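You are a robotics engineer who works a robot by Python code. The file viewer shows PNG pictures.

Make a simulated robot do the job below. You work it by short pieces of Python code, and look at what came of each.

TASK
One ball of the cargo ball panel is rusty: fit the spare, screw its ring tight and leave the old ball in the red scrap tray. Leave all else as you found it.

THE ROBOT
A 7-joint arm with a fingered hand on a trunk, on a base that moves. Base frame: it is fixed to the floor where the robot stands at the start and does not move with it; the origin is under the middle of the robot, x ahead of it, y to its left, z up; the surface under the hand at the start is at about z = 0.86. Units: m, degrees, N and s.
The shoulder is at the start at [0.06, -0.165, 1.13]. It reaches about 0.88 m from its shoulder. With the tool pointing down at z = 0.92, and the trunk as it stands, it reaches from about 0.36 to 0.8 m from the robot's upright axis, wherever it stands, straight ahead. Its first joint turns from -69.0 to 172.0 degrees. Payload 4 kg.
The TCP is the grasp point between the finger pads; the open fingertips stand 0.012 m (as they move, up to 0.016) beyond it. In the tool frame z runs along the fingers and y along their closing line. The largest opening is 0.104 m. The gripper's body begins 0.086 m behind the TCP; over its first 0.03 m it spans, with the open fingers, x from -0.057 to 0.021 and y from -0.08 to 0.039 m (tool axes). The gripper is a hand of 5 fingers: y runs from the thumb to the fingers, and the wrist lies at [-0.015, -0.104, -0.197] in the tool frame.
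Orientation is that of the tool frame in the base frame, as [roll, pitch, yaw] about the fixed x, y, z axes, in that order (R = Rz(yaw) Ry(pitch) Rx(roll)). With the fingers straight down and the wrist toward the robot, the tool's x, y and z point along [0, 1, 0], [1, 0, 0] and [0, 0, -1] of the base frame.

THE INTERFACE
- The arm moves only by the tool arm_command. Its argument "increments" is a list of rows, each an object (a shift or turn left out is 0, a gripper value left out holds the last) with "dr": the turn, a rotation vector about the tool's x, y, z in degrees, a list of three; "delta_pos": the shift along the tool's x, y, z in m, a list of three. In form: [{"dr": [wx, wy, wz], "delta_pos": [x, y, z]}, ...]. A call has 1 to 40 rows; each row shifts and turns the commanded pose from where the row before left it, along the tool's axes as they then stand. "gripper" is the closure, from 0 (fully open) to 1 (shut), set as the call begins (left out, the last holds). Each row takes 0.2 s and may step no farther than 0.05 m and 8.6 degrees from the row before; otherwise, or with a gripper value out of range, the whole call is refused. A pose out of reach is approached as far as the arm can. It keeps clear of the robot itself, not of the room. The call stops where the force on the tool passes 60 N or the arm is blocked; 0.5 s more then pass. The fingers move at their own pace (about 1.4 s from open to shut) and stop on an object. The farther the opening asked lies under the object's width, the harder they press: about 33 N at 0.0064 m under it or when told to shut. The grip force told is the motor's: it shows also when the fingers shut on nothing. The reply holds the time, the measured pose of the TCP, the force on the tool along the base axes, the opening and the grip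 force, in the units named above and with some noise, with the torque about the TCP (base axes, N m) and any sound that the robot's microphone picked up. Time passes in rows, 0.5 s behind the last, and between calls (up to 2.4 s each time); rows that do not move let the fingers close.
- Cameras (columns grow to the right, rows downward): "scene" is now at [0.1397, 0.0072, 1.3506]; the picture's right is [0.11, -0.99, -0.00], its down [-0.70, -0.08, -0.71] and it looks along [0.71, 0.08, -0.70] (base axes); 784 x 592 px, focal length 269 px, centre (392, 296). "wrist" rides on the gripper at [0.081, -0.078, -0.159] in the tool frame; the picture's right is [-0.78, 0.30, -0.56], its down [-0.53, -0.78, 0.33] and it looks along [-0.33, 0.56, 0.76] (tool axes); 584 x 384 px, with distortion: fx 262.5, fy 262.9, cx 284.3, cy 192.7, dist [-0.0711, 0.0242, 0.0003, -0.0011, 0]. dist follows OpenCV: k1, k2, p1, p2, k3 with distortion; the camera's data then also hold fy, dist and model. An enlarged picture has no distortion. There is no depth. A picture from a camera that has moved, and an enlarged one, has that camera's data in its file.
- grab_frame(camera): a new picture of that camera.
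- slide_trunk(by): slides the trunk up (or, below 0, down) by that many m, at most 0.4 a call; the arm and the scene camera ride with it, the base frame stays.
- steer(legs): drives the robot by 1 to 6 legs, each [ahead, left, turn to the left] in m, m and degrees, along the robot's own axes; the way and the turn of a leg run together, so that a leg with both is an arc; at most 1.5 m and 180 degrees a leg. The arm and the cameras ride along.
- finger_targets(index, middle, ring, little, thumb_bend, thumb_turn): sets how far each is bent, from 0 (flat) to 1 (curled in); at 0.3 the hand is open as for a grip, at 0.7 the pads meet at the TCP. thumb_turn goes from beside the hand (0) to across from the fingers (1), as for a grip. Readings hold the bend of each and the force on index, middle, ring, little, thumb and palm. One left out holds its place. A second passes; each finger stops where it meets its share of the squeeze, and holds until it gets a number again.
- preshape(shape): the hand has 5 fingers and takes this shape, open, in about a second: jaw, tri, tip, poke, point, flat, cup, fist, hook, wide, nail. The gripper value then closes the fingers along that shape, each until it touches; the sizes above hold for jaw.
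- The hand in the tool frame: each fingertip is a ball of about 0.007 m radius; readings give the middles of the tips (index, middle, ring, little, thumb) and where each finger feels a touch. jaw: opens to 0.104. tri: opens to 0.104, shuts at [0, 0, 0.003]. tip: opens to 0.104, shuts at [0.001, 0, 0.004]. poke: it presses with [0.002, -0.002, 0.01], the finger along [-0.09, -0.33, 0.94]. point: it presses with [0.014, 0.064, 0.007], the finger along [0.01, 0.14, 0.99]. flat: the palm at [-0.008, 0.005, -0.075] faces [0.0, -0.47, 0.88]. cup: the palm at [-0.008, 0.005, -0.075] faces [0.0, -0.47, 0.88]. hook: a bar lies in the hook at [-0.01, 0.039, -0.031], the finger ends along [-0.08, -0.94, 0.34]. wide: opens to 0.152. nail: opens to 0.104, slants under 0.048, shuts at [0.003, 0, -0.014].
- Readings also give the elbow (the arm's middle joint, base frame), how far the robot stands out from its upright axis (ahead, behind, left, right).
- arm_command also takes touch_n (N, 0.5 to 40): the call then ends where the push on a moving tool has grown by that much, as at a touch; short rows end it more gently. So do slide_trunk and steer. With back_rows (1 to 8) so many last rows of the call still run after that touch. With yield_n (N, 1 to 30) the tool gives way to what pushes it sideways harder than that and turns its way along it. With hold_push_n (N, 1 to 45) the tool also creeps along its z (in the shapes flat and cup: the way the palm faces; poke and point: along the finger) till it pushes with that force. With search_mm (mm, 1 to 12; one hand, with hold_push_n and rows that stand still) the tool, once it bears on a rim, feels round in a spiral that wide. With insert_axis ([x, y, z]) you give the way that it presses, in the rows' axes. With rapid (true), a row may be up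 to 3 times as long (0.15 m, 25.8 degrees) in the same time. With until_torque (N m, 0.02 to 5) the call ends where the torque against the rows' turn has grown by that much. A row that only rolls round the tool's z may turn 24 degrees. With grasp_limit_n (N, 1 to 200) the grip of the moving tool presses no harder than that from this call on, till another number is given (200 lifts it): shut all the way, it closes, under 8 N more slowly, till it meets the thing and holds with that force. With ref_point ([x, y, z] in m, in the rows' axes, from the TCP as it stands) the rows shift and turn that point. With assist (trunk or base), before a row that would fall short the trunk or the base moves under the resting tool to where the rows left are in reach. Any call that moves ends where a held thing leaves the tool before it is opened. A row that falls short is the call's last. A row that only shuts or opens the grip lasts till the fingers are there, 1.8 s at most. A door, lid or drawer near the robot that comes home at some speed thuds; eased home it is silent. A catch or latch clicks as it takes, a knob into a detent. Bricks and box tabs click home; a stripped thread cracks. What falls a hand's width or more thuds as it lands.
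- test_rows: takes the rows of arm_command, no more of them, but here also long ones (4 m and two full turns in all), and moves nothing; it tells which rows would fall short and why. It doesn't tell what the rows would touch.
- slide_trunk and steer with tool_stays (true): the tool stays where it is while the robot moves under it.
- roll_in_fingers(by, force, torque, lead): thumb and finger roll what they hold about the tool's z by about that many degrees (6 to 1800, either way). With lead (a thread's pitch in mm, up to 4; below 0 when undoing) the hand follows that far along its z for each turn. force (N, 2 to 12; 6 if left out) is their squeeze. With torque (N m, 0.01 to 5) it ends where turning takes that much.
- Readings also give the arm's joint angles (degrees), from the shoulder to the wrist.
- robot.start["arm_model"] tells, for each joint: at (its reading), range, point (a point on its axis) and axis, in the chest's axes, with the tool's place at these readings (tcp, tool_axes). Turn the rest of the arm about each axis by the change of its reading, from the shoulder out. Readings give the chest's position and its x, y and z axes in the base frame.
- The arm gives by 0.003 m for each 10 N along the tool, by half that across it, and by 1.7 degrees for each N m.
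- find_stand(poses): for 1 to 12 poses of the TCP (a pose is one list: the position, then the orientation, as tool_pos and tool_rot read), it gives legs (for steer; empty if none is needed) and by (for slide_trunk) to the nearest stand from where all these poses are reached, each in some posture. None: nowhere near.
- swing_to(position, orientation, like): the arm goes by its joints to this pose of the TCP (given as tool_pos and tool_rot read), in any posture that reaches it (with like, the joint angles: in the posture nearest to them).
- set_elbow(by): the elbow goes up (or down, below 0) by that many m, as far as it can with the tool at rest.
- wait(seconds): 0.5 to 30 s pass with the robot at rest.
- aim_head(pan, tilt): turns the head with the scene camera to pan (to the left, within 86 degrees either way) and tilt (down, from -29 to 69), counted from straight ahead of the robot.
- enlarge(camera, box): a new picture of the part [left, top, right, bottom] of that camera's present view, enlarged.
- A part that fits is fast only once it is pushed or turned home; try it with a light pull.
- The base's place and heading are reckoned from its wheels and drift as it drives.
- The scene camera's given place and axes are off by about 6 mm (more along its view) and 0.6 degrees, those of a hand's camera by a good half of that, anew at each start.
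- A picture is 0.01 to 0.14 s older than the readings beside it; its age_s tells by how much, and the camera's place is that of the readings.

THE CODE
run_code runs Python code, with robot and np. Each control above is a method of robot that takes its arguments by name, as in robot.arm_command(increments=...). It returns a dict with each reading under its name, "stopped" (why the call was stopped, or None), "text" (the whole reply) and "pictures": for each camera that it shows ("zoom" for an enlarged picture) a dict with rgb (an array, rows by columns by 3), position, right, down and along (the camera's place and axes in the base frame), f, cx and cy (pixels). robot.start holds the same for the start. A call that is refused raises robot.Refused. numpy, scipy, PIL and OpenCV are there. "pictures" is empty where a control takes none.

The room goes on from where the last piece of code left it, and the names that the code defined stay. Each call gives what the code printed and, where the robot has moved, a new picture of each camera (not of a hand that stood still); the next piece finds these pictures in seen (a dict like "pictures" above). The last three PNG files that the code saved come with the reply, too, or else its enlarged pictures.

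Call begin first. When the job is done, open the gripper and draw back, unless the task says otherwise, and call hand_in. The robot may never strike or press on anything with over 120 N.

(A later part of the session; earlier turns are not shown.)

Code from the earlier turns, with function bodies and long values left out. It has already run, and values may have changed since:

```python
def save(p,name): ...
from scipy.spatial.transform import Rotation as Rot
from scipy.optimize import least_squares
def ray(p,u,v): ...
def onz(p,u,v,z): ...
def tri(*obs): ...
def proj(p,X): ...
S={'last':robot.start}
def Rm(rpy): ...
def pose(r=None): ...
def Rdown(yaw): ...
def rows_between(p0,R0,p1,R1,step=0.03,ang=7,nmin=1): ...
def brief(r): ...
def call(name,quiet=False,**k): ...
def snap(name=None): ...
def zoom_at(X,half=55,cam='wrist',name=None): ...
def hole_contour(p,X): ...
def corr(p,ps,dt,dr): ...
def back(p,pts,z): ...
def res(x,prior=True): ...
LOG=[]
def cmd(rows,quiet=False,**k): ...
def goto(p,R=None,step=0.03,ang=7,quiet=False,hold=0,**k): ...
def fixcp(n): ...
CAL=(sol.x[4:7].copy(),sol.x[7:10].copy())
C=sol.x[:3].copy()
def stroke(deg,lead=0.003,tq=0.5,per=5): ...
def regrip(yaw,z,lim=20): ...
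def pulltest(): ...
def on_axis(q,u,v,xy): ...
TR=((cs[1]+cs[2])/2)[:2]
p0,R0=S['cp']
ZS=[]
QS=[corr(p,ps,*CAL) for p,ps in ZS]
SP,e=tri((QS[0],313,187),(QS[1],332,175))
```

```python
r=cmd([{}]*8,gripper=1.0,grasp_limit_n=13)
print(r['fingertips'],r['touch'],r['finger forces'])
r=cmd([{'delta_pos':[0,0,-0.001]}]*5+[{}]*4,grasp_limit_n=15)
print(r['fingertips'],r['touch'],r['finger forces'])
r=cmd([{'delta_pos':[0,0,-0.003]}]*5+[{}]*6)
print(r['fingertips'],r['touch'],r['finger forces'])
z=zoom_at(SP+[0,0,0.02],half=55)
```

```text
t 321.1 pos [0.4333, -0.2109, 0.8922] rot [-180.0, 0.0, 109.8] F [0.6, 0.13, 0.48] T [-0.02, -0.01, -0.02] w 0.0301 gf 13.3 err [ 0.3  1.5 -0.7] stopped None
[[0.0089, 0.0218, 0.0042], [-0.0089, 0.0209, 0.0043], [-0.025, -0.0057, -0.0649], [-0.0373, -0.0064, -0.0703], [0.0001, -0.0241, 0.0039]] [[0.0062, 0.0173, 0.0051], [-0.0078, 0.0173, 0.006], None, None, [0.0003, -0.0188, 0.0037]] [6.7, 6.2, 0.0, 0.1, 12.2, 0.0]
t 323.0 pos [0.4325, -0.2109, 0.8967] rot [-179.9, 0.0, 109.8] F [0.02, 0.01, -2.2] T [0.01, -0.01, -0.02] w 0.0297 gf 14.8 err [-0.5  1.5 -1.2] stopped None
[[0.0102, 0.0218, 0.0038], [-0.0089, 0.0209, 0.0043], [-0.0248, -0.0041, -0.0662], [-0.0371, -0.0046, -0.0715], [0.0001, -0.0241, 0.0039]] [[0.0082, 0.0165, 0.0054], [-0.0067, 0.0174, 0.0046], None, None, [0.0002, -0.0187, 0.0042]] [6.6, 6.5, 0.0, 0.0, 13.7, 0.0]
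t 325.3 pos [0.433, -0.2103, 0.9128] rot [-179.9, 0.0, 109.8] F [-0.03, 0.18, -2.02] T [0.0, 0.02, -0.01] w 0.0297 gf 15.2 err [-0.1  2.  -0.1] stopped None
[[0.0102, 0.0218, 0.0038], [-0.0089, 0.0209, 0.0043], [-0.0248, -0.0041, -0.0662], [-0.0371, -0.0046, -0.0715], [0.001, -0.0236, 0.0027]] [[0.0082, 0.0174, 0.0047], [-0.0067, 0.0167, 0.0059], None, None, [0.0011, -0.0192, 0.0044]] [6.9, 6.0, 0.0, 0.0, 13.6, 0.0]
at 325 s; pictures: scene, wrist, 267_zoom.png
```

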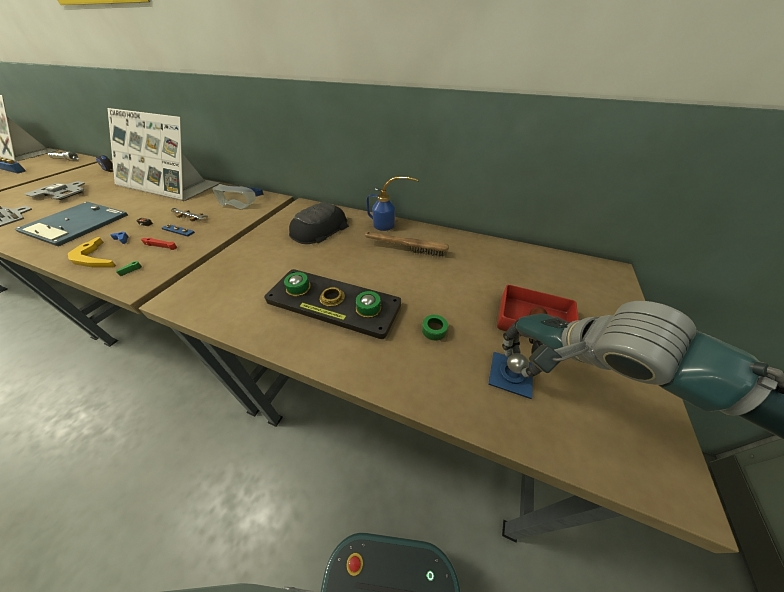

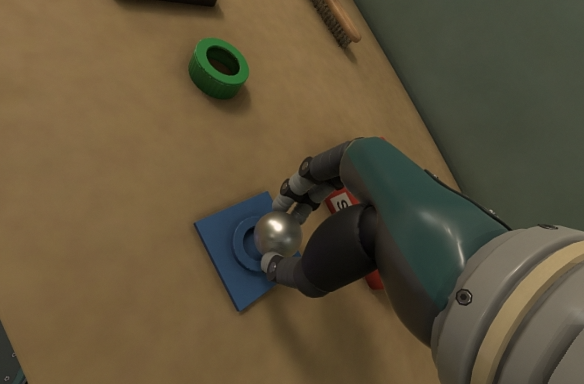

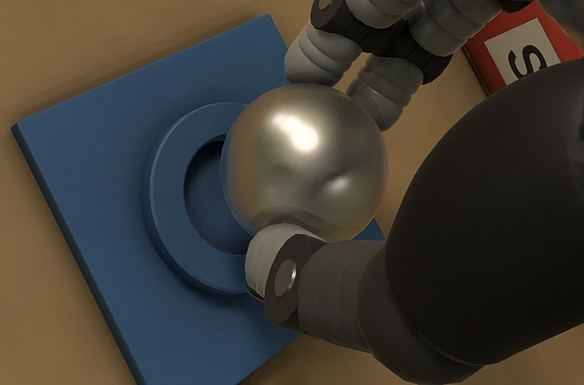

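```python
goto([SP[0],SP[1],0.975],step=0.01)
r=goto([C[0]+0.0007,C[1]+0.0002,0.975],Rdown(110),step=0.015,hold=3)
print(r['touch'],r['finger forces'])
fixcp(1)
r=goto([C[0]+0.0007,C[1]+0.0002,0.935],Rdown(110),step=0.008,hold=3)
zb=zoom_at([C[0],C[1],0.91],half=55);psb=pose()
z=zoom_at([C[0],C[1],0.91],cam='scene',half=45)
```

```text
t 327.1 pos [0.4323, -0.211, 0.9737] rot [-180.0, 0.0, 109.8] F [-0.5, -0.3, -2.7] T [0.01, -0.02, 0.01] w 0.0297 gf 14.9 err [-0.7  1.4 -1.3] stopped None
t 334.3 pos [0.5888, 0.2014, 0.9732] rot [179.7, 0.1, 109.9] F [0.03, 0.44, -2.11] T [0.01, 0.0, -0.02] w 0.0284 gf 14.5 err [-0.1  0.8 -1.8] stopped None
[[0.0074, 0.017, 0.0058], [-0.0064, 0.0166, 0.0043], None, None, [-0.0001, -0.0191, 0.004]] [7.6, 7.0, 0.1, 0.0, 12.9, 0.0]
t 336.2 pos [0.5886, 0.2007, 0.9354] rot [179.7, 0.1, 109.9] F [-0.13, 0.09, -2.07] T [-0.02, -0.02, -0.03] w 0.0284 gf 14.8 err [-0.3  0.1  0.4] stopped None
at 336 s; pictures: scene, wrist, 273_zoom.png, 275_zoom.png
```

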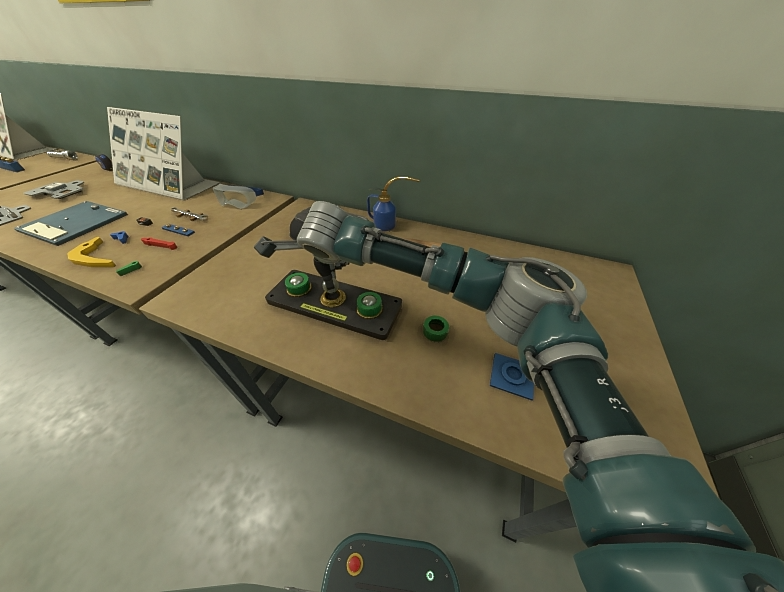

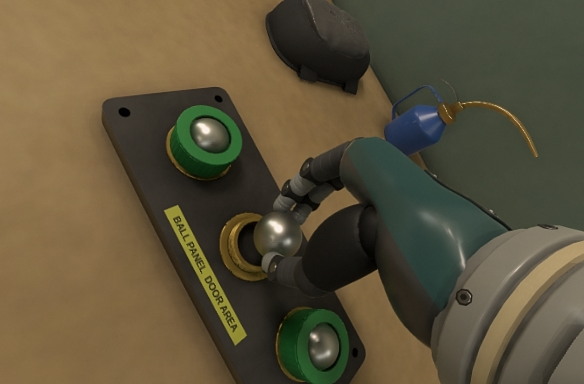

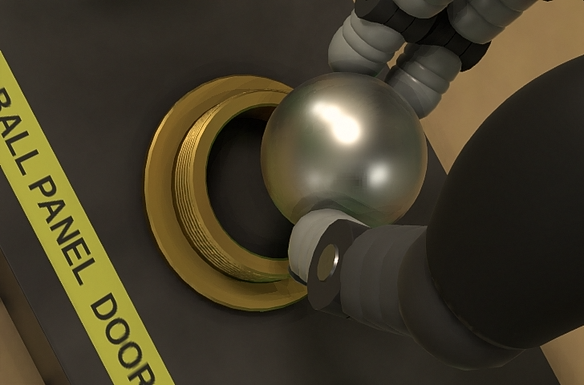

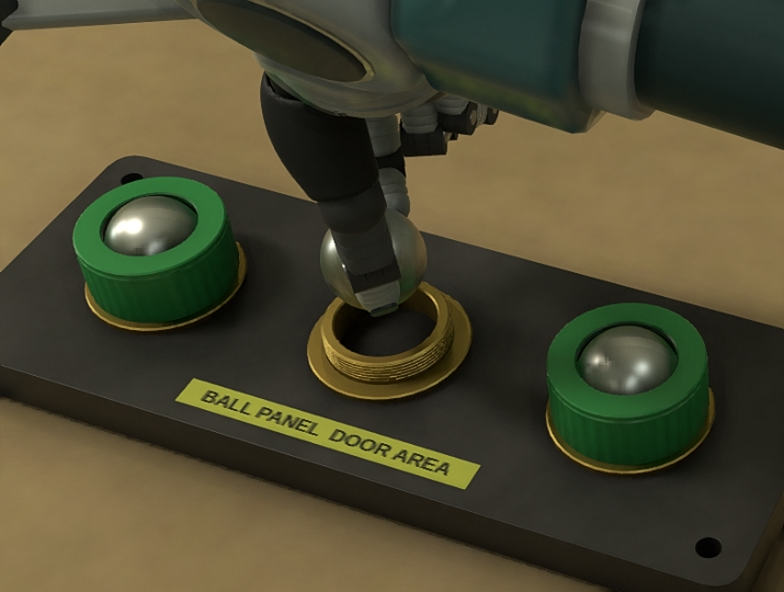

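```python
q=corr(zb,psb,*CAL)
print('ball xy',onz(q,344,154,psb[0][2]-0.0078))
r=goto([C[0]+0.0007,C[1]+0.0002,0.912],step=0.0015,touch_n=2.5,hold=3)
for i in range(9):
    r=cmd([{'delta_pos':[0,0,0.0008]}]+[{}]*3)
    if r['mean force'][2]>0.3:break
print(r['touch'],r['finger forces'])
z=zoom_at([C[0],C[1],0.90],half=55)
```

```text
ball xy [0.5878 0.2005 0.9276]
t 340.2 pos [0.5892, 0.2004, 0.9133] rot [179.7, 0.1, 109.9] F [0.11, -0.32, -2.32] T [-0.03, 0.0, -0.01] w 0.0284 gf 15.3 err [ 0.3 -0.2  1.3] stopped None
t 341.1 pos [0.5894, 0.2012, 0.9123] rot [179.7, 0.1, 109.9] F [-0.37, 0.15, -2.28] T [-0.02, 0.02, -0.01] w 0.0284 gf 15.5 err [0.5 0.6 1.1] stopped None
t 342.0 pos [0.5897, 0.202, 0.9098] rot [179.7, 0.1, 109.9] F [0.07, 0.37, -2.02] T [0.01, 0.0, 0.01] w 0.0284 gf 15.2 err [ 0.8  1.4 -0.6] stopped None
t 342.9 pos [0.5897, 0.202, 0.9098] rot [179.7, 0.1, 109.9] F [-0.07, -0.18, -2.15] T [0.01, 0.0, 0.0] w 0.0284 gf 15.0 err [0.8 1.4 0.2] stopped None
t 343.9 pos [0.589, 0.2007, 0.9098] rot [179.7, 0.1, 109.9] F [-0.31, 0.12, -2.5] T [-0.01, 0.04, 0.02] w 0.0284 gf 15.3 err [0.1 0.1 1. ] stopped None
t 344.8 pos [0.589, 0.201, 0.9094] rot [179.8, 0.1, 109.9] F [0.04, 0.12, -0.52] T [0.0, -0.02, 0.02] w 0.0284 gf 14.4 err [0.1 0.4 1.4] stopped None
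t 345.7 pos [0.5891, 0.2008, 0.9094] rot [179.7, 0.1, 109.9] F [-0.23, 0.39, 0.28] T [0.02, -0.01, -0.02] w 0.0284 gf 15.0 err [0.2 0.2 2.2] stopped None
t 346.6 pos [0.5891, 0.2005, 0.909] rot [179.6, 0.1, 109.9] F [1.2, -0.05, 2.39] T [-0.02, -0.01, -0.01] w 0.0286 gf 14.7 err [ 0.2 -0.1  2.6] stopped None
[[0.0062, 0.0168, 0.0054], [-0.0073, 0.0173, 0.0052], None, None, [0.0007, -0.0197, 0.0047]] [7.6, 7.7, 0.0, 0.0, 13.7, 0.0]
at 347 s; pictures: scene, wrist, 286_zoom.png
```

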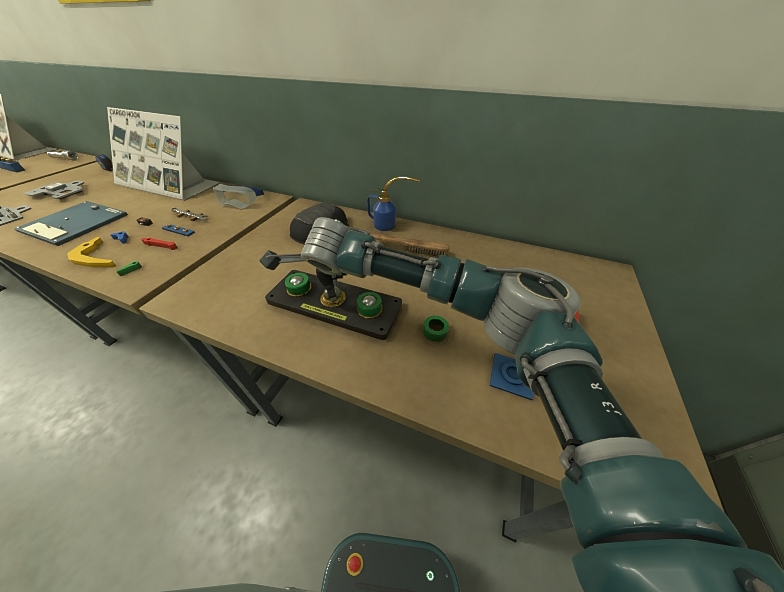

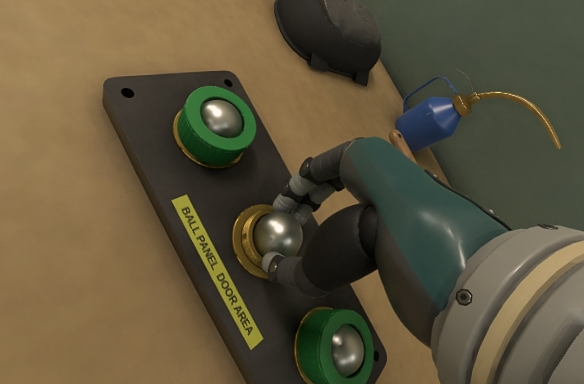

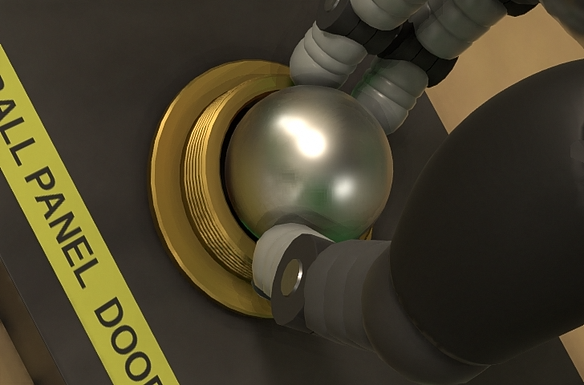

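```python
cmd([{'delta_pos':[0,0,-0.001]}]+[{}],quiet=True)
cmd([{}]*5,gripper=0.45)
goto([C[0],C[1],0.97],step=0.008,hold=3)
zb=zoom_at([C[0],C[1],0.90],half=45,name='a.png');psb=pose()
fixcp(1)
RC=np.array([0.5278,-0.0557,0.888])
goto([RC[0],RC[1],0.97],Rdown(130),gripper=0.2)
ZR=[]
for yaw,nm in ((170,'b.png'),(110,'c.png')):
    r=goto([RC[0],RC[1],0.94],Rdown(yaw),hold=4);print(r['elbow'])
    ZR.append((zoom_at(RC,half=50,name=nm),pose()))
```

```text
t 349.3 pos [0.5887, 0.1997, 0.9087] rot [179.7, 0.1, 109.9] F [0.09, 0.25, 0.52] T [0.01, 0.01, 0.04] w 0.0566 gf 0.1 err [-0.2 -0.9  1.3] stopped None
t 351.6 pos [0.5886, 0.2006, 0.971] rot [179.7, 0.1, 109.9] F [-0.03, 0.08, 0.22] T [0.03, 0.01, 0.0] w 0.0566 gf 0.1 err [0.4 0.2 1. ] stopped None
t 354.0 pos [0.5296, -0.0562, 0.9704] rot [-179.6, -0.5, 130.3] F [-0.3, -0.7, -0.2] T [-0.02, -0.06, 0.01] w 0.0845 gf 0.1 err [ 1.8 -0.5  0.4] stopped None
t 356.1 pos [0.5291, -0.0562, 0.9402] rot [180.0, -0.5, 170.3] F [0.32, 0.32, -0.03] T [-0.02, -0.03, 0.01] w 0.0845 gf 0.1 err [ 1.3 -0.5  0.2] stopped None
[0.311, -0.3919, 1.0796]
t 358.8 pos [0.5282, -0.0571, 0.9405] rot [-179.6, -0.3, 110.1] F [0.07, -0.21, -0.15] T [0.0, -0.01, -0.02] w 0.0845 gf 0.1 err [ 0.4 -1.4  0.5] stopped None
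[0.3051, -0.3949, 1.0935]
at 359 s; pictures: scene, wrist, a.png, b.png, c.png
```

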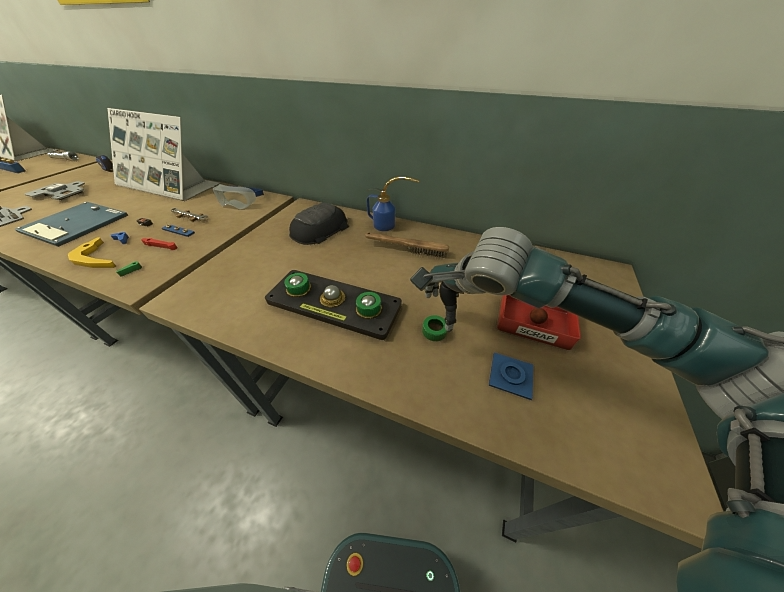

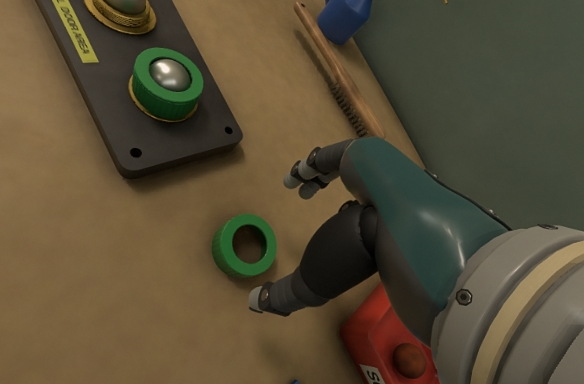

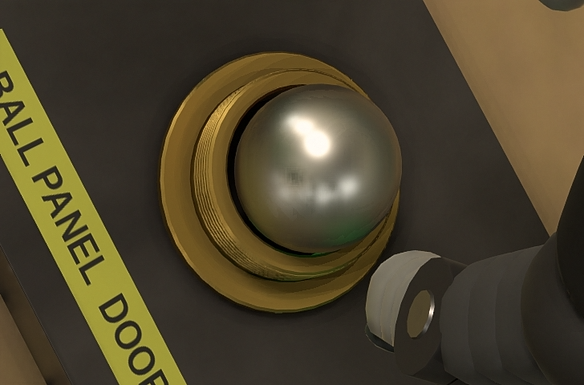

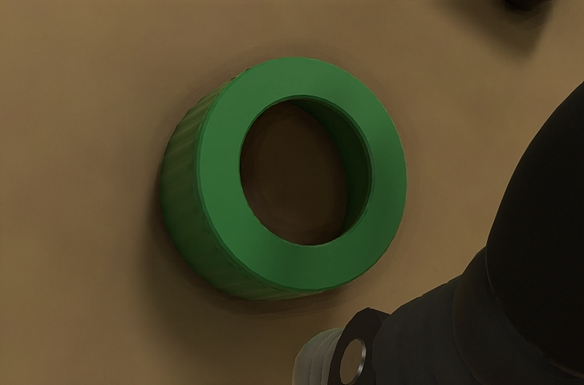

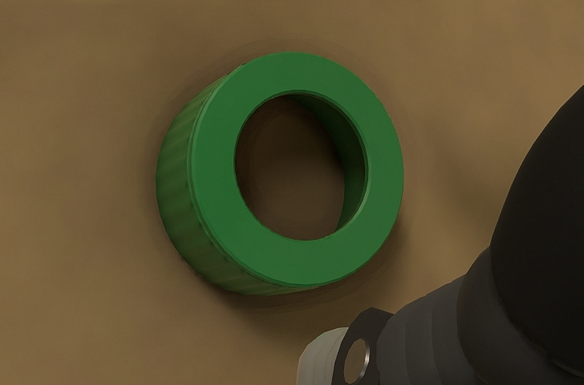

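```python
QR=[corr(p,ps,*CAL) for p,ps in ZR]
X,e=tri((QR[0],306,170),(QR[1],302,165));print(X,e)
print([onz(q,u,v,0.887) for q,(u,v) in zip(QR,[(306,170),(302,165)])])
X2,t=on_axis(corr(zb,psb,*CAL),318,168,C[:2]);print('spare centre',X2)
RC=np.mean([onz(q,u,v,0.887) for q,(u,v) in zip(QR,[(306,170),(302,165)])],0)
fixcp(2)
goto([RC[0],RC[1],0.915],Rdown(170),hold=3)
fixcp(1)
r=goto([RC[0],RC[1],0.8785],step=0.004,touch_n=3,hold=3)
r=cmd([{}]*8,gripper=1.0,grasp_limit_n=20)
print(r['fingertips'],r['touch'],r['finger forces'])
RING_PICK=pose()
r=goto([RC[0],RC[1],0.90],step=0.004,hold=3)
print(r['fingertips'],r['touch'],r['finger forces'])
zh=zoom_at([RC[0],RC[1],0.90],half=55);psh=pose()
```

```text
[ 0.529  -0.0555  0.8829] [0.0001, 0.0001]
[array([ 0.5274, -0.0568,  0.887 ]), array([ 0.5269, -0.0546,  0.887 ])]
spare centre [0.5877 0.1992 0.902 ]
t 361.3 pos [0.5268, -0.0547, 0.9164] rot [-179.9, -0.1, 170.0] F [-0.27, 0.18, -0.28] T [-0.03, -0.02, 0.03] w 0.0845 gf 0.0 err [-0.3  1.   1.4] stopped None
t 364.5 pos [0.528, -0.0578, 0.8763] rot [-179.8, -0.1, 169.7] F [-0.18, -0.29, -0.12] T [-0.01, -0.02, -0.01] w 0.0845 gf 0.0 err [ 0.9 -2.1 -2.2] stopped None
t 367.5 pos [0.528, -0.0578, 0.8761] rot [-179.8, -0.1, 169.7] F [0.04, -0.02, -0.12] T [0.0, -0.02, 0.01] w 0.0453 gf 19.5 err [ 0.9 -2.1 -2.4] stopped None
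[[0.009, 0.0291, 0.0037], [-0.0087, 0.0302, 0.0038], [-0.0248, -0.0047, -0.0645], [-0.0364, -0.0062, -0.0697], [-0.0006, -0.0334, 0.0028]] [[0.0077, 0.026, 0.004], [-0.0075, 0.026, 0.0047], None, None, [0.0013, -0.0289, 0.0033]] [9.8, 10.6, 0.0, 0.1, 19.8, 0.0]
t 369.4 pos [0.5284, -0.0574, 0.8982] rot [-179.8, -0.1, 169.7] F [-0.1, -0.07, -0.83] T [0.02, -0.02, -0.03] w 0.0451 gf 19.8 err [ 1.3 -1.7 -1.8] stopped None
[[0.009, 0.0291, 0.0037], [-0.0087, 0.0302, 0.0038], [-0.0248, -0.0047, -0.0645], [-0.0364, -0.0062, -0.0697], [-0.0006, -0.0334, 0.0028]] [[0.0078, 0.0258, 0.0039], [-0.0067, 0.0271, 0.0041], None, None, [0.0012, -0.0294, 0.0025]] [9.8, 10.6, 0.0, 0.1, 19.8, 0.0]
at 369 s; pictures: scene, wrist, 306_zoom.png
```

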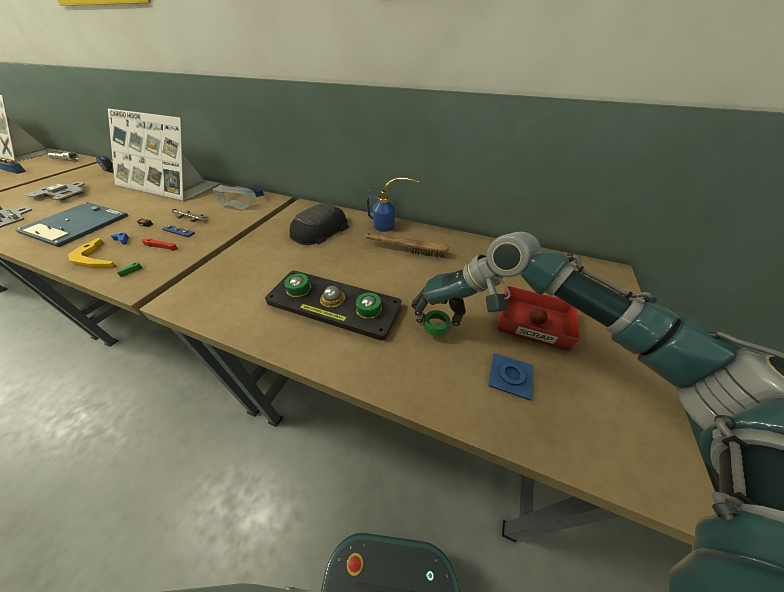

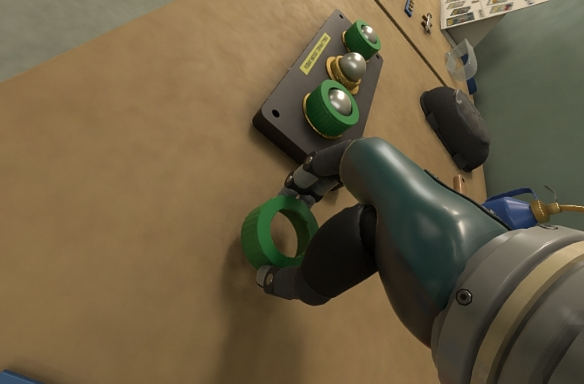

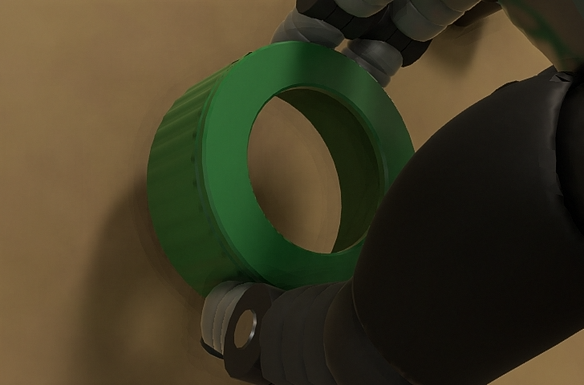

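```python
q=corr(zh,psh,*CAL)
W=np.array([onz(q,u,v,psh[0][2]+0.0105) for u,v in [(247,160),(297,87),(320,254),(385,178),(268,222),(345,103),(262,106)]])
s=least_squares(lambda x:np.linalg.norm(W[:,:2]-x[:2],axis=1)-x[2],[.53,-.055,.017]).x
off=psh[1].T@np.r_[s[:2]-psh[0][:2],0];print(s,off)
OFF=np.array([-0.0003,-0.0015,0])
def tcp_for(yaw,z): 
    p=np.array([C[0],C[1],z])-Rdown(yaw)@OFF;p[2]=z;return p
fixcp(1)
goto([RC[0],RC[1],0.965],step=0.015)
goto(tcp_for(170,0.965),Rdown(170),step=0.015,hold=3)
fixcp(1)
r=goto(tcp_for(170,0.94),Rdown(170),step=0.006,hold=3)
print(tcp_for(170,0.94))
z=zoom_at([C[0],C[1],0.92],half=60)
z=zoom_at([C[0],C[1],0.92],cam='scene',half=45)
```

```text
[ 0.5258 -0.0588  0.0174] [ 0.0023 -0.0019  0.    ]
t 370.9 pos [0.5277, -0.0547, 0.9657] rot [-179.8, -0.1, 169.7] F [0.0, -0.5, -0.2] T [-0.05, 0.0, 0.0] w 0.0451 gf 20.5 err [0.6 1.  0.7] stopped None
t 375.2 pos [0.5865, 0.2037, 0.9663] rot [179.8, 0.3, 170.3] F [0.47, 0.08, -0.35] T [-0.02, 0.0, 0.03] w 0.0452 gf 20.1 err [-1.6  1.8  1.3] stopped None
t 376.9 pos [0.5888, 0.2025, 0.9399] rot [-180.0, -0.2, 169.9] F [0.0, -0.08, -0.8] T [0.0, -0.03, 0.03] w 0.0452 gf 20.2 err [ 0.7  0.6 -0.1] stopped None
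[0.5881 0.2019 0.94  ]
at 377 s; pictures: scene, wrist, 312_zoom.png, 314_zoom.png
```

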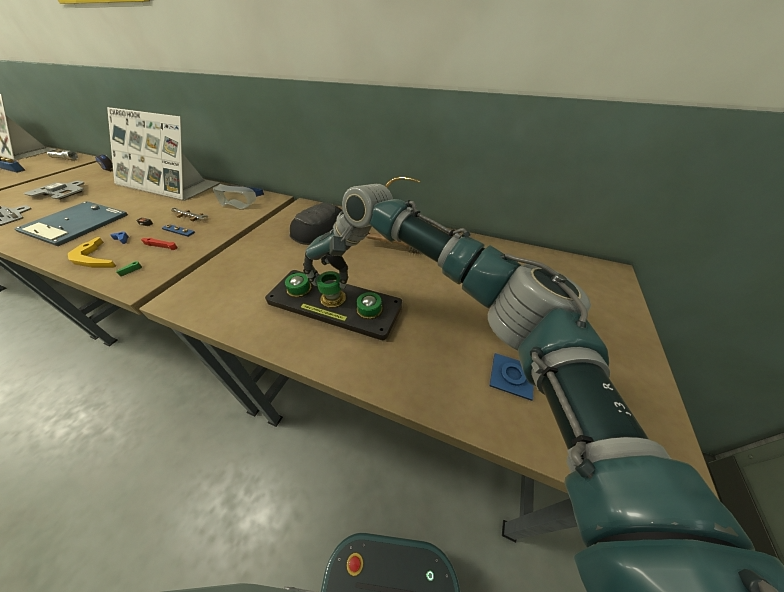

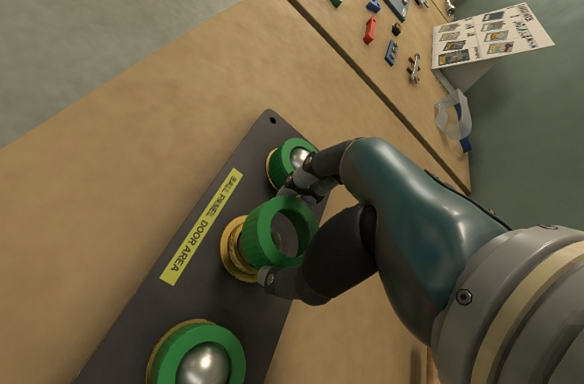

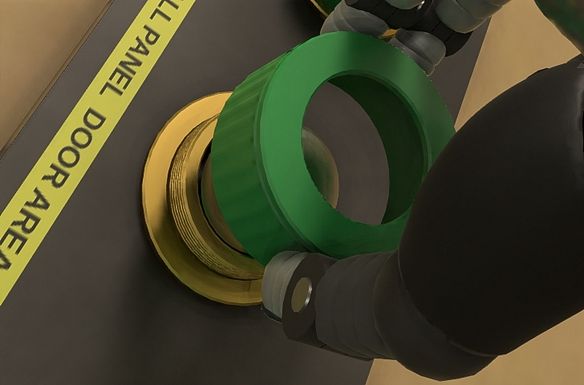

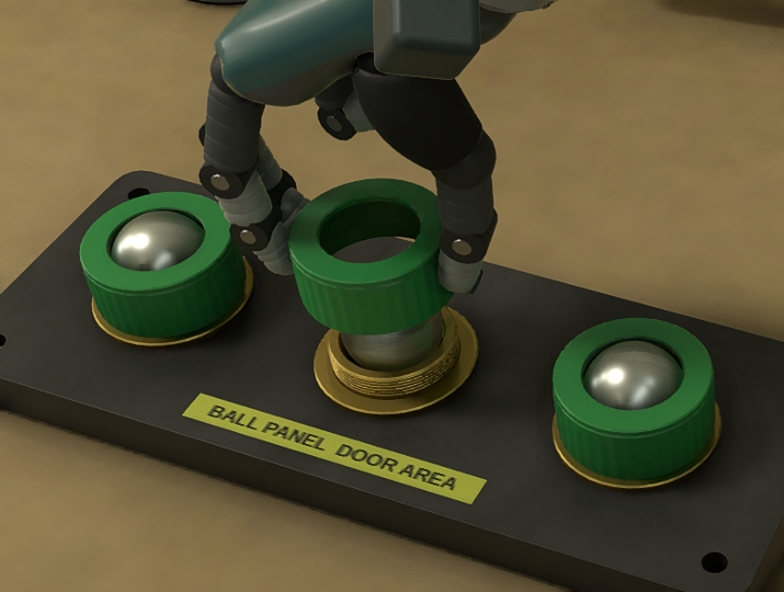

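```python
r=goto(tcp_for(170,0.920),step=0.002,touch_n=3,hold=3)
if not r['stopped']:
    for i in range(16):
        r=cmd([{'delta_pos':[0,0,0.001]}]+[{}]*3)
        if r['mean force'][2]>2.5 or np.linalg.norm(r['mean force'][:2])>4:break
print(r['fingertips'],r['finger forces'])
z=zoom_at([C[0],C[1],0.91],half=60)
z=zoom_at([C[0],C[1],0.91],cam='scene',half=45)
```

```text
t 379.9 pos [0.5877, 0.2026, 0.9186] rot [-180.0, -0.2, 169.9] F [0.12, 0.4, -0.42] T [0.0, 0.01, -0.02] w 0.0444 gf 20.2 err [-0.4  0.7 -1.4] stopped None
t 380.9 pos [0.5871, 0.2025, 0.9192] rot [-180.0, -0.2, 169.9] F [-0.05, -0.13, -0.95] T [0.0, -0.02, 0.01] w 0.0445 gf 20.1 err [-1.   0.6  0.2] stopped None
t 381.8 pos [0.5873, 0.2031, 0.918] rot [-180.0, -0.2, 169.9] F [0.03, 0.34, -0.67] T [-0.02, 0.02, 0.01] w 0.0443 gf 20.2 err [-0.8  1.2 -0. ] stopped None
t 382.7 pos [0.5884, 0.2021, 0.9172] rot [-180.0, -0.2, 169.9] F [-0.25, 0.23, -0.48] T [-0.04, 0.01, 0.03] w 0.0443 gf 20.0 err [0.3 0.2 0.2] stopped None
t 383.6 pos [0.5877, 0.2008, 0.9153] rot [-180.0, -0.2, 169.9] F [0.0, -0.24, -0.59] T [-0.02, 0.0, -0.01] w 0.0443 gf 20.2 err [-0.4 -1.1 -0.7] stopped None
t 384.6 pos [0.5872, 0.2015, 0.9149] rot [-180.0, -0.2, 169.9] F [-0.16, -0.23, -0.58] T [-0.02, -0.02, -0.01] w 0.0443 gf 20.1 err [-0.9 -0.4 -0.1] stopped None
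t 385.5 pos [0.5879, 0.2022, 0.9141] rot [-180.0, -0.2, 169.9] F [0.18, 0.09, -0.54] T [0.0, -0.02, -0.02] w 0.0443 gf 20.1 err [-0.2  0.3  0.1] stopped None
t 386.4 pos [0.5872, 0.2021, 0.9116] rot [-180.0, -0.2, 169.9] F [-0.05, -0.16, -0.72] T [-0.01, -0.01, -0.02] w 0.0443 gf 20.4 err [-0.9  0.2 -1.4] stopped None
t 387.3 pos [0.5875, 0.2017, 0.9116] rot [-180.0, -0.2, 169.9] F [0.18, 0.06, -0.42] T [-0.03, -0.03, 0.0] w 0.0443 gf 20.0 err [-0.6 -0.2 -0.4] stopped None
t 388.3 pos [0.5875, 0.2027, 0.9108] rot [-180.0, -0.2, 169.9] F [0.06, -0.11, -0.48] T [0.01, 0.01, 0.01] w 0.0445 gf 19.7 err [-0.6  0.8 -0.2] stopped None
t 389.8 pos [0.5879, 0.202, 0.9101] rot [-180.0, -0.2, 169.9] F [1.4, 0.63, -0.44] T [-0.02, 0.0, 0.0] w 0.0447 gf 20.2 err [-0.2  0.1  0.1] stopped None
t 390.7 pos [0.5891, 0.2021, 0.9073] rot [-179.9, -0.2, 169.8] F [2.92, 2.43, 0.3] T [-0.02, 0.01, 0.0] w 0.0447 gf 19.4 err [ 1.   0.2 -1.7] stopped None
t 391.6 pos [0.5891, 0.2021, 0.9073] rot [-179.9, -0.2, 169.8] F [2.92, 2.58, 0.34] T [-0.02, 0.02, 0.0] w 0.0448 gf 19.7 err [ 1.   0.2 -0.7] stopped None
t 392.7 pos [0.5891, 0.2021, 0.9071] rot [-180.0, -0.2, 169.8] F [2.86, 2.22, 2.21] T [-0.04, 0.01, 0.02] w 0.0451 gf 20.0 err [1.  0.2 0.1] stopped None
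t 393.6 pos [0.5891, 0.2021, 0.9069] rot [-180.0, -0.2, 170.0] F [3.08, 1.29, 3.61] T [-0.03, 0.02, 0.02] w 0.0452 gf 19.9 err [1.  0.2 0.9] stopped None
[[0.009, 0.0291, 0.0037], [-0.0093, 0.0306, 0.0022], [-0.0247, -0.0054, -0.0657], [-0.0364, -0.0062, -0.0697], [-0.0008, -0.0325, 0.0033]] [10.6, 12.2, 0.0, 0.0, 20.3, 0.0]
at 394 s; pictures: scene, wrist, 332_zoom.png, 334_zoom.png
```

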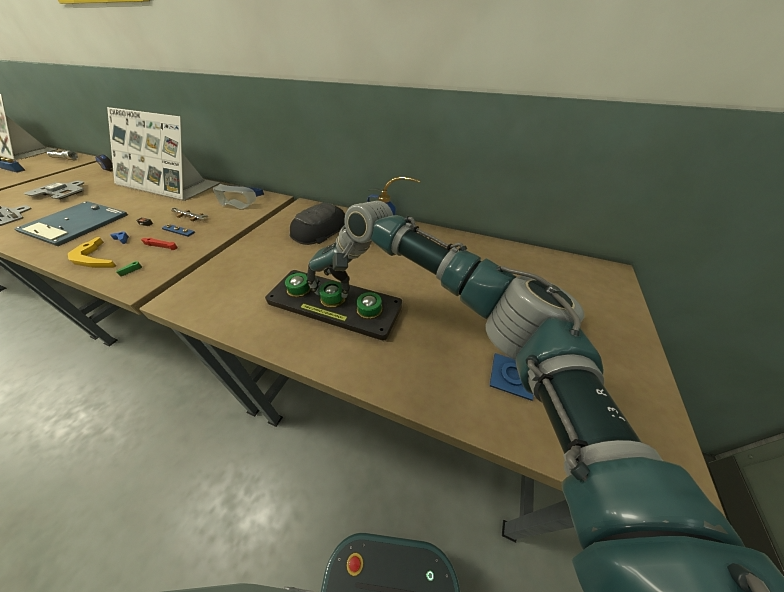

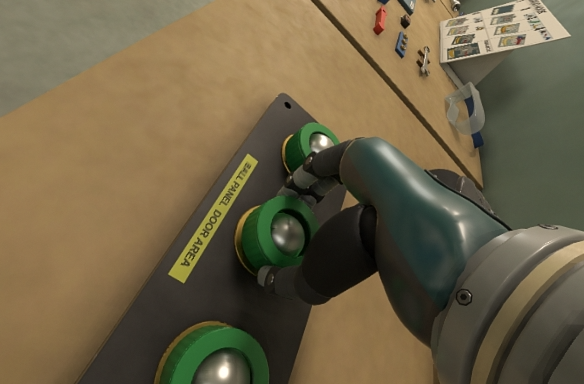

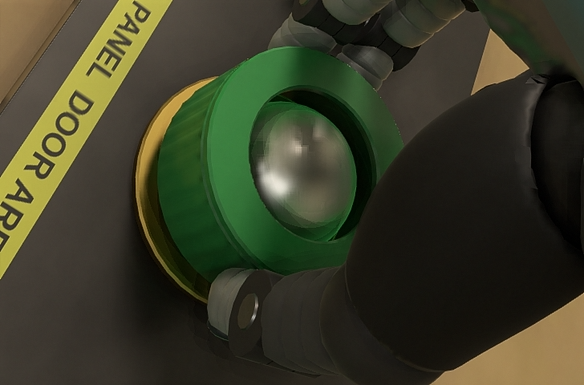

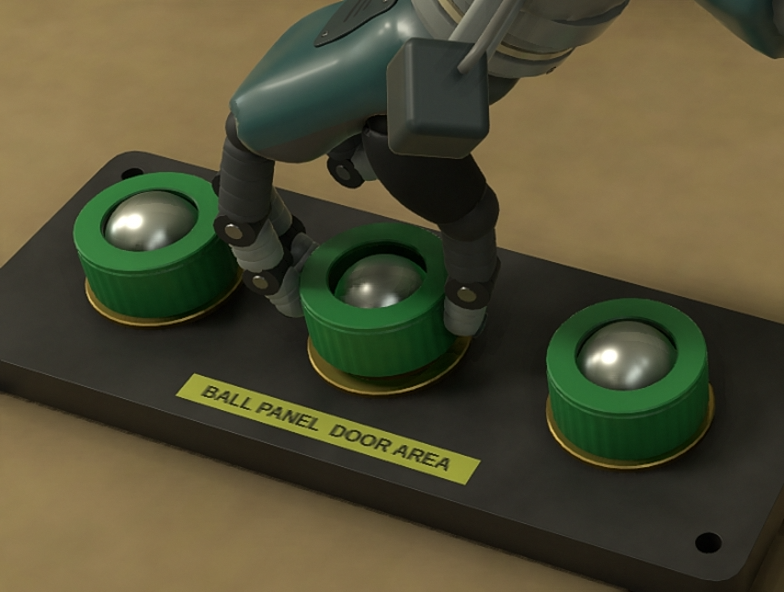

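```python
OFF=np.array([0.0005,-0.0018,0])
def shift(v,n=3,**k):
    return cmd([{'delta_pos':(S['cp'][1].T@np.array(v)).tolist()}]+[{}]*n,**k)
def screw(deg,lead=0.002,tq=0.3,per=5,hold=3,**k):
    # deg>0: clockwise seen from above (tighten)
    n=max(1,int(round(abs(deg)/per)));a=deg/n
    dR=Rot.from_rotvec([0,0,a],degrees=True).as_matrix()
    d=OFF-dR@OFF+np.array([0,0,lead*a/360])
    return cmd([{'dr':[0,0,a],'delta_pos':d.tolist()}]*n+[{}]*hold,until_torque=tq,**k)
shift([0.0012,0.0006,0])
r=screw(-15,lead=0,per=3)
TIN=-15
for i in range(4):
    r=screw(30,per=4,tq=0.2);TIN+=30
    if r['stopped']:break
    if r['mean force'][2]<2: shift([0,0,-0.0007],quiet=True)
print(r['text'])
z=zoom_at([C[0],C[1],0.91],half=60)
```

```text
t 394.6 pos [0.5894, 0.2021, 0.9069] rot [-180.0, -0.2, 170.1] F [1.53, 1.3, 3.85] T [-0.07, 0.03, 0.07] w 0.0452 gf 19.8 err [ 0.1 -0.4  0.9] stopped None
t 396.1 pos [0.5899, 0.202, 0.9081] rot [180.0, -0.2, 179.6] F [0.2, 1.1, 0.5] T [-0.05, -0.02, -0.36] w 0.0452 gf 20.3 err [0. 0. 0.] stopped stopped in row 5: the torque grew by the amount asked; the commanded pose is now the measured one
t 398.6 pos [0.5896, 0.2026, 0.9086] rot [179.6, -0.1, 150.9] F [-3.2, 0.81, 1.04] T [0.0, -0.02, 0.05] w 0.0445 gf 19.6 err [-1.1  1.1  0.7] stopped None
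t 401.8 pos [0.5908, 0.2008, 0.9091] rot [179.6, -0.1, 120.8] F [-3.69, 0.7, 1.28] T [-0.04, 0.08, 0.01] w 0.0438 gf 20.5 err [-0.4  0.1  2. ] stopped None
t 405.0 pos [0.5905, 0.2005, 0.9088] rot [180.0, -0.2, 90.8] F [-3.56, 0.51, 2.83] T [0.03, 0.0, 0.03] w 0.0442 gf 19.9 err [-0.7  0.8  2.6] stopped None
t 407.3 pos [0.5897, 0.1993, 0.9084] rot [-179.9, -0.4, 60.6] F [-1.73, 0.33, 3.44] T [-0.04, 0.01, 0.06] w 0.0445 gf 20.4 err [-1.   0.4  2.4] stopped None
clock: 407.3
tool_pos: [0.5897, 0.1993, 0.9084]
tool_rot: [-179.9, -0.4, 60.6]
force: [-1.2, 0.7, 4.4]
mean force: [-1.73, 0.33, 3.44]
ft_torque: [-0.04, 0.01, 0.06]
width: 0.0445
grip_force: 20.4
shape: tri
bend: [0.53, 0.54, 1.0, 1.0, 0.54, 1.0]
finger forces: [9.4, 10.2, 0.0, 0.0, 20.6, 0.0]
fingertips: [[0.0086, 0.0293, 0.0039], [-0.0092, 0.0299, 0.0042], [-0.0247, -0.0054, -0.0657], [-0.0364, -0.0062, -0.0697], [-0.0002, -0.034, 0.0031]]
touch: [[0.0076, 0.025, 0.0044], [-0.0072, 0.0244, 0.0041], -, -, [0.001, -0.03, 0.0029]]
joint angles: [83.5, -13.6, -86.9, 61.0, 45.9, -98.6, 100.6]
elbow: [0.3829, -0.0662, 1.1052]
joints allow a turn about the tool's z of: [20.0, -150.0]
trunk travel left (down, up): [-0.63, 0.28]
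robot x, y, heading: [-0.0006, 0.0005, -0.2]
stands out: [0.646, 0.24, 0.291, 0.24]
chest position: [0.002, -0.0003, 1.1399]
chest axes: [[1.0, -0.0001, -0.0023], [0.0001, 1.0, 0.0], [0.0023, 0.0, 1.0]]
head pan, tilt: [6.4, 44.3]
at 407 s; pictures: scene, wrist, 345_zoom.png
```

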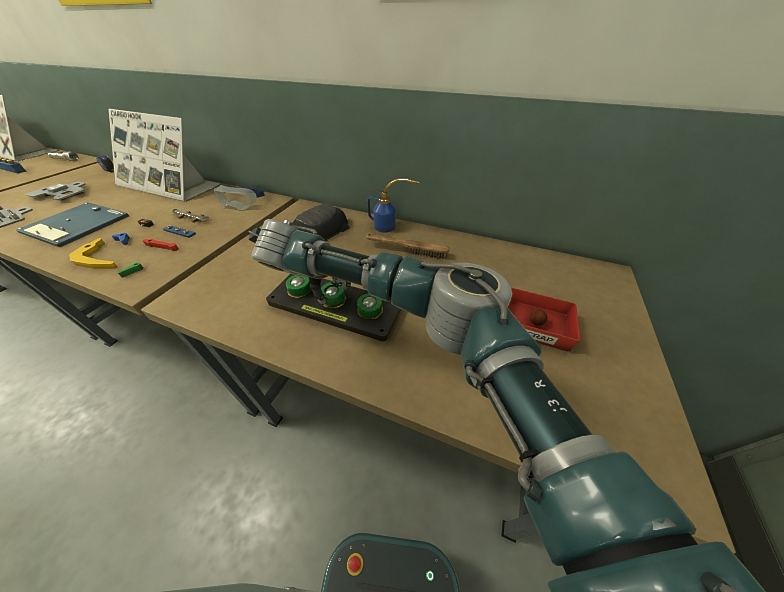

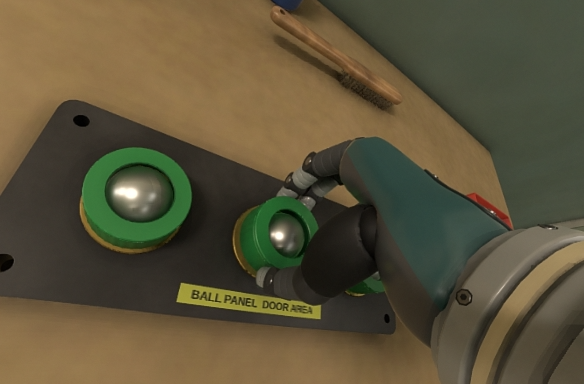

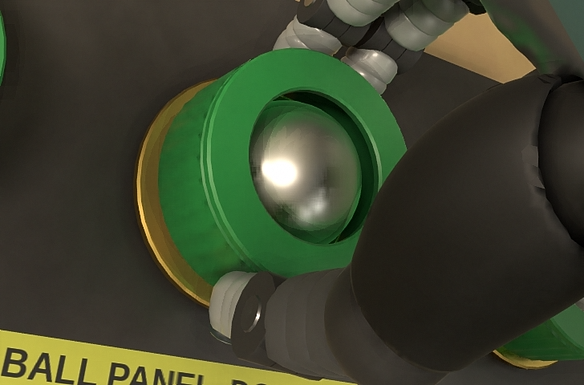

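```python
TIN=110
free=pulltest();print('free',free)
print(S['last']['tool_pos'],S['last'].get('mean force'))
```

```text
pull -6.52 rise 0.0003 n 4
free False
[0.591, 0.2004, 0.9082] [-2.19, 0.89, -1.98]
at 412 s; pictures: scene, wrist
```

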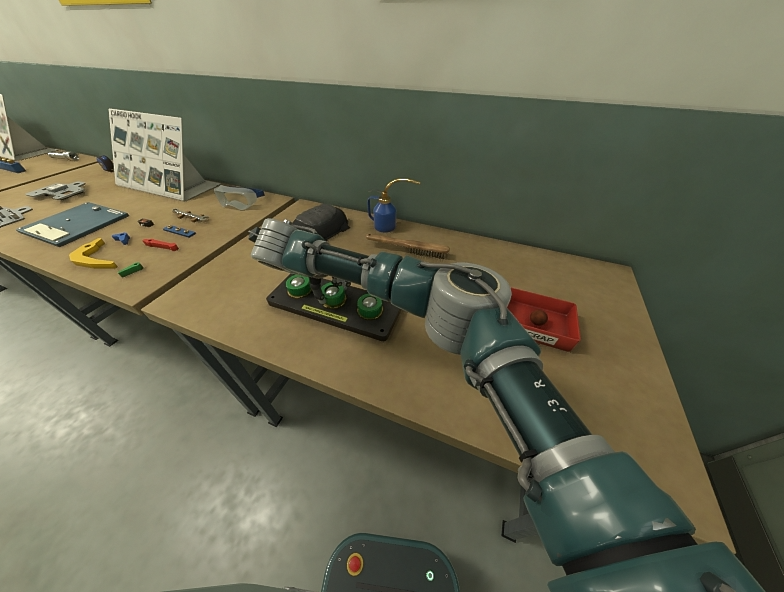

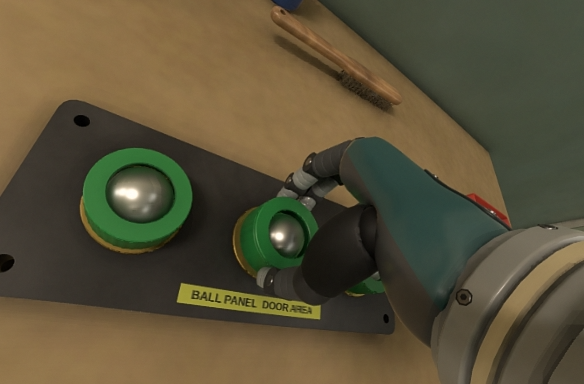

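```python
def regrip(yaw,z,lim=20):
    r=cmd([{}]*4,gripper=0.28,quiet=True)
    t=tcp_for(yaw,z)
    goto(t,Rdown(yaw),ang=8,hold=3,quiet=True)
    e,er=LOG[-1]
    if np.linalg.norm(e)>0.0012:
        S['cp']=(S['cp'][0]+0.7*e,S['cp'][1]);goto(t,hold=2,quiet=True)
    return cmd([{}]*7,gripper=1.0,grasp_limit_n=lim)
OFF=np.array([0.0,-0.0012,0])
for k in range(4):
    regrip(185,0.9105-0.002*TIN/360)
    y0=S['last']['tool_rot'][2]%360
    r=screw(120,tq=0.22)
    TIN+=y0-r['tool_rot'][2]%360;print('TIN',TIN)
    if r['stopped']:break
z=zoom_at([C[0],C[1],0.91],half=60)
```

```text
t 422.3 pos [0.5879, 0.2025, 0.9106] rot [179.6, 0.3, -174.3] F [0.55, 0.35, -0.02] T [-0.02, -0.03, -0.02] w 0.0451 gf 19.8 err [-0.2  0.9  0.7] stopped None
t 427.8 pos [0.5897, 0.2003, 0.9085] rot [179.9, -0.4, 65.9] F [1.74, -0.22, -0.07] T [0.0, -0.02, 0.0] w 0.0444 gf 20.2 err [ 0.4  0.4 -0.7] stopped None
TIN 229.79999999999998
t 437.5 pos [0.5896, 0.2025, 0.9093] rot [179.7, -0.1, -174.4] F [0.23, 1.06, 0.16] T [0.01, 0.0, -0.06] w 0.0457 gf 19.6 err [1.5 0.9 0.1] stopped None
t 443.0 pos [0.5888, 0.1999, 0.9089] rot [180.0, -0.3, 65.8] F [-0.33, -0.67, 0.01] T [-0.03, -0.06, 0.01] w 0.0441 gf 20.2 err [-0.5  0.   0.3] stopped None
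TIN 349.59999999999997
t 452.0 pos [0.5894, 0.2021, 0.9088] rot [-179.9, 0.0, -174.1] F [-0.13, 0.29, 0.04] T [-0.02, 0.02, 0.01] w 0.0455 gf 19.7 err [1.3 0.5 0.2] stopped None
t 457.5 pos [0.5897, 0.2006, 0.9085] rot [179.8, 0.1, 65.5] F [1.51, 2.64, 0.18] T [0.0, -0.01, -0.04] w 0.0447 gf 20.0 err [0.4 0.7 0.6] stopped None
TIN 470.0
t 466.1 pos [0.5879, 0.2012, 0.908] rot [180.0, 0.0, -174.1] F [0.16, 0.74, 0.07] T [0.0, 0.02, -0.04] w 0.0449 gf 19.6 err [-0.2 -0.4  0.1] stopped None
t 471.6 pos [0.5886, 0.2006, 0.9072] rot [179.9, -0.1, 65.6] F [1.25, 0.69, -0.34] T [0.0, -0.07, 0.01] w 0.044 gf 20.3 err [-0.7  0.7 -0. ] stopped None
TIN 590.3
at 472 s; pictures: scene, wrist, 373_zoom.png
```

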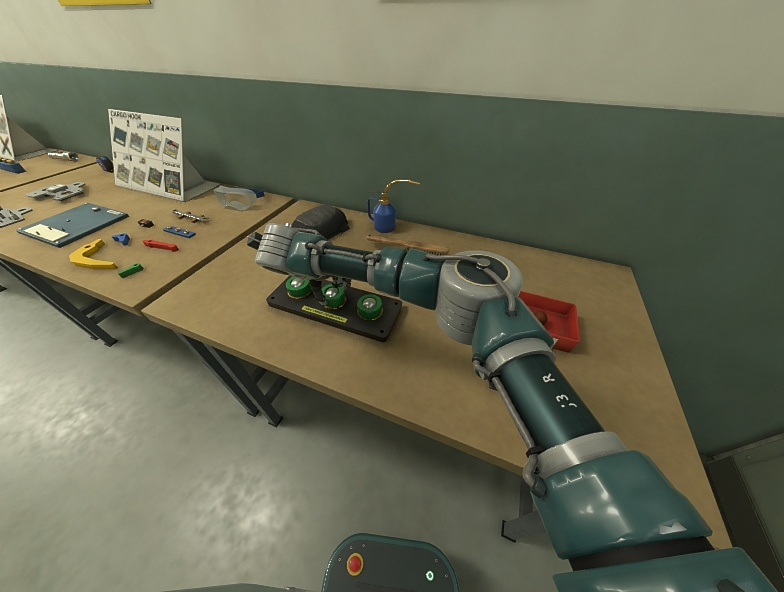

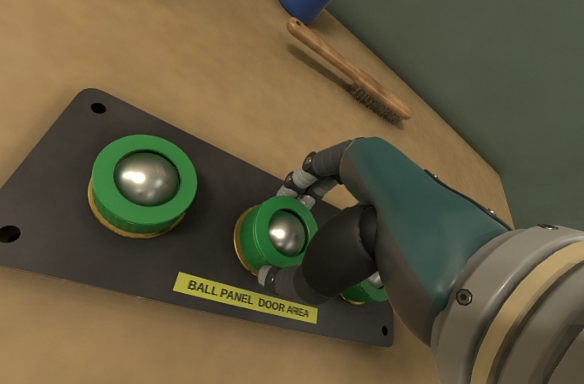

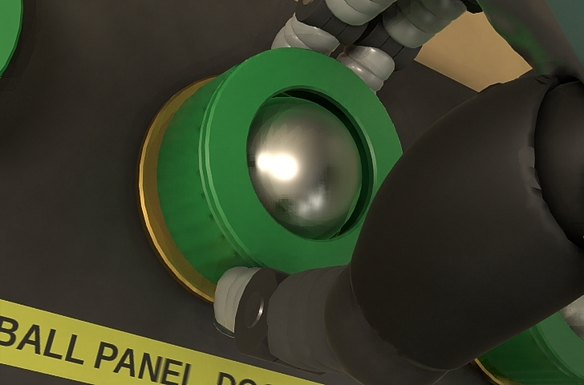

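```python
for k in range(4):
    regrip(185,0.9095-0.002*TIN/360)
    y0=S['last']['tool_rot'][2]%360
    r=screw(120,tq=0.22)
    TIN+=y0-r['tool_rot'][2]%360;print('TIN',TIN)
    if r['stopped']:break
z=zoom_at([C[0],C[1],0.91],half=60)
```

```text
t 480.3 pos [0.5884, 0.2015, 0.9056] rot [180.0, 0.0, -174.2] F [0.66, 0.5, -0.06] T [-0.01, 0.01, -0.05] w 0.0457 gf 20.0 err [ 0.3 -0.1 -0.6] stopped None
t 485.8 pos [0.5891, 0.2007, 0.906] rot [-179.9, -0.2, 65.9] F [0.6, 1.1, 0.01] T [0.05, 0.02, 0.01] w 0.0444 gf 20.4 err [-0.2  0.8  0.4] stopped None
TIN 710.1999999999999
t 494.3 pos [0.588, 0.2016, 0.9061] rot [-179.9, 0.1, -174.4] F [0.48, 0.28, -0.03] T [0.0, 0.0, -0.02] w 0.0456 gf 20.0 err [-0.1  0.   0.5] stopped None
t 500.0 pos [0.5895, 0.2008, 0.9055] rot [180.0, 0.1, 65.9] F [-1.29, 1.24, 0.04] T [0.02, 0.0, 0.03] w 0.045 gf 19.5 err [0.2 0.9 0.6] stopped None
TIN 829.8999999999999
t 509.1 pos [0.5893, 0.2016, 0.9053] rot [179.8, -0.1, -174.3] F [0.25, 0.42, -0.03] T [-0.02, 0.0, -0.05] w 0.0458 gf 20.1 err [1.2 0.  0.4] stopped None
t 515.2 pos [0.5897, 0.1988, 0.905] rot [179.9, 0.0, 65.9] F [-1.62, -0.16, -0.2] T [0.0, -0.01, 0.05] w 0.0446 gf 19.3 err [ 0.4 -1.1  0.8] stopped None
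TIN 949.6999999999998
t 524.9 pos [0.5881, 0.2014, 0.9034] rot [-179.9, 0.4, -174.3] F [0.41, 0.08, 0.14] T [-0.01, 0.01, 0.0] w 0.046 gf 20.1 err [ 0.  -0.2 -0.8] stopped None
t 530.4 pos [0.5888, 0.2013, 0.9039] rot [179.8, -0.2, 65.7] F [-0.68, 0.34, 1.38] T [-0.02, -0.07, 0.05] w 0.0449 gf 20.7 err [-0.5  1.4  0.3] stopped None
TIN 1069.6999999999998
at 530 s; pictures: scene, wrist, 394_zoom.png
```

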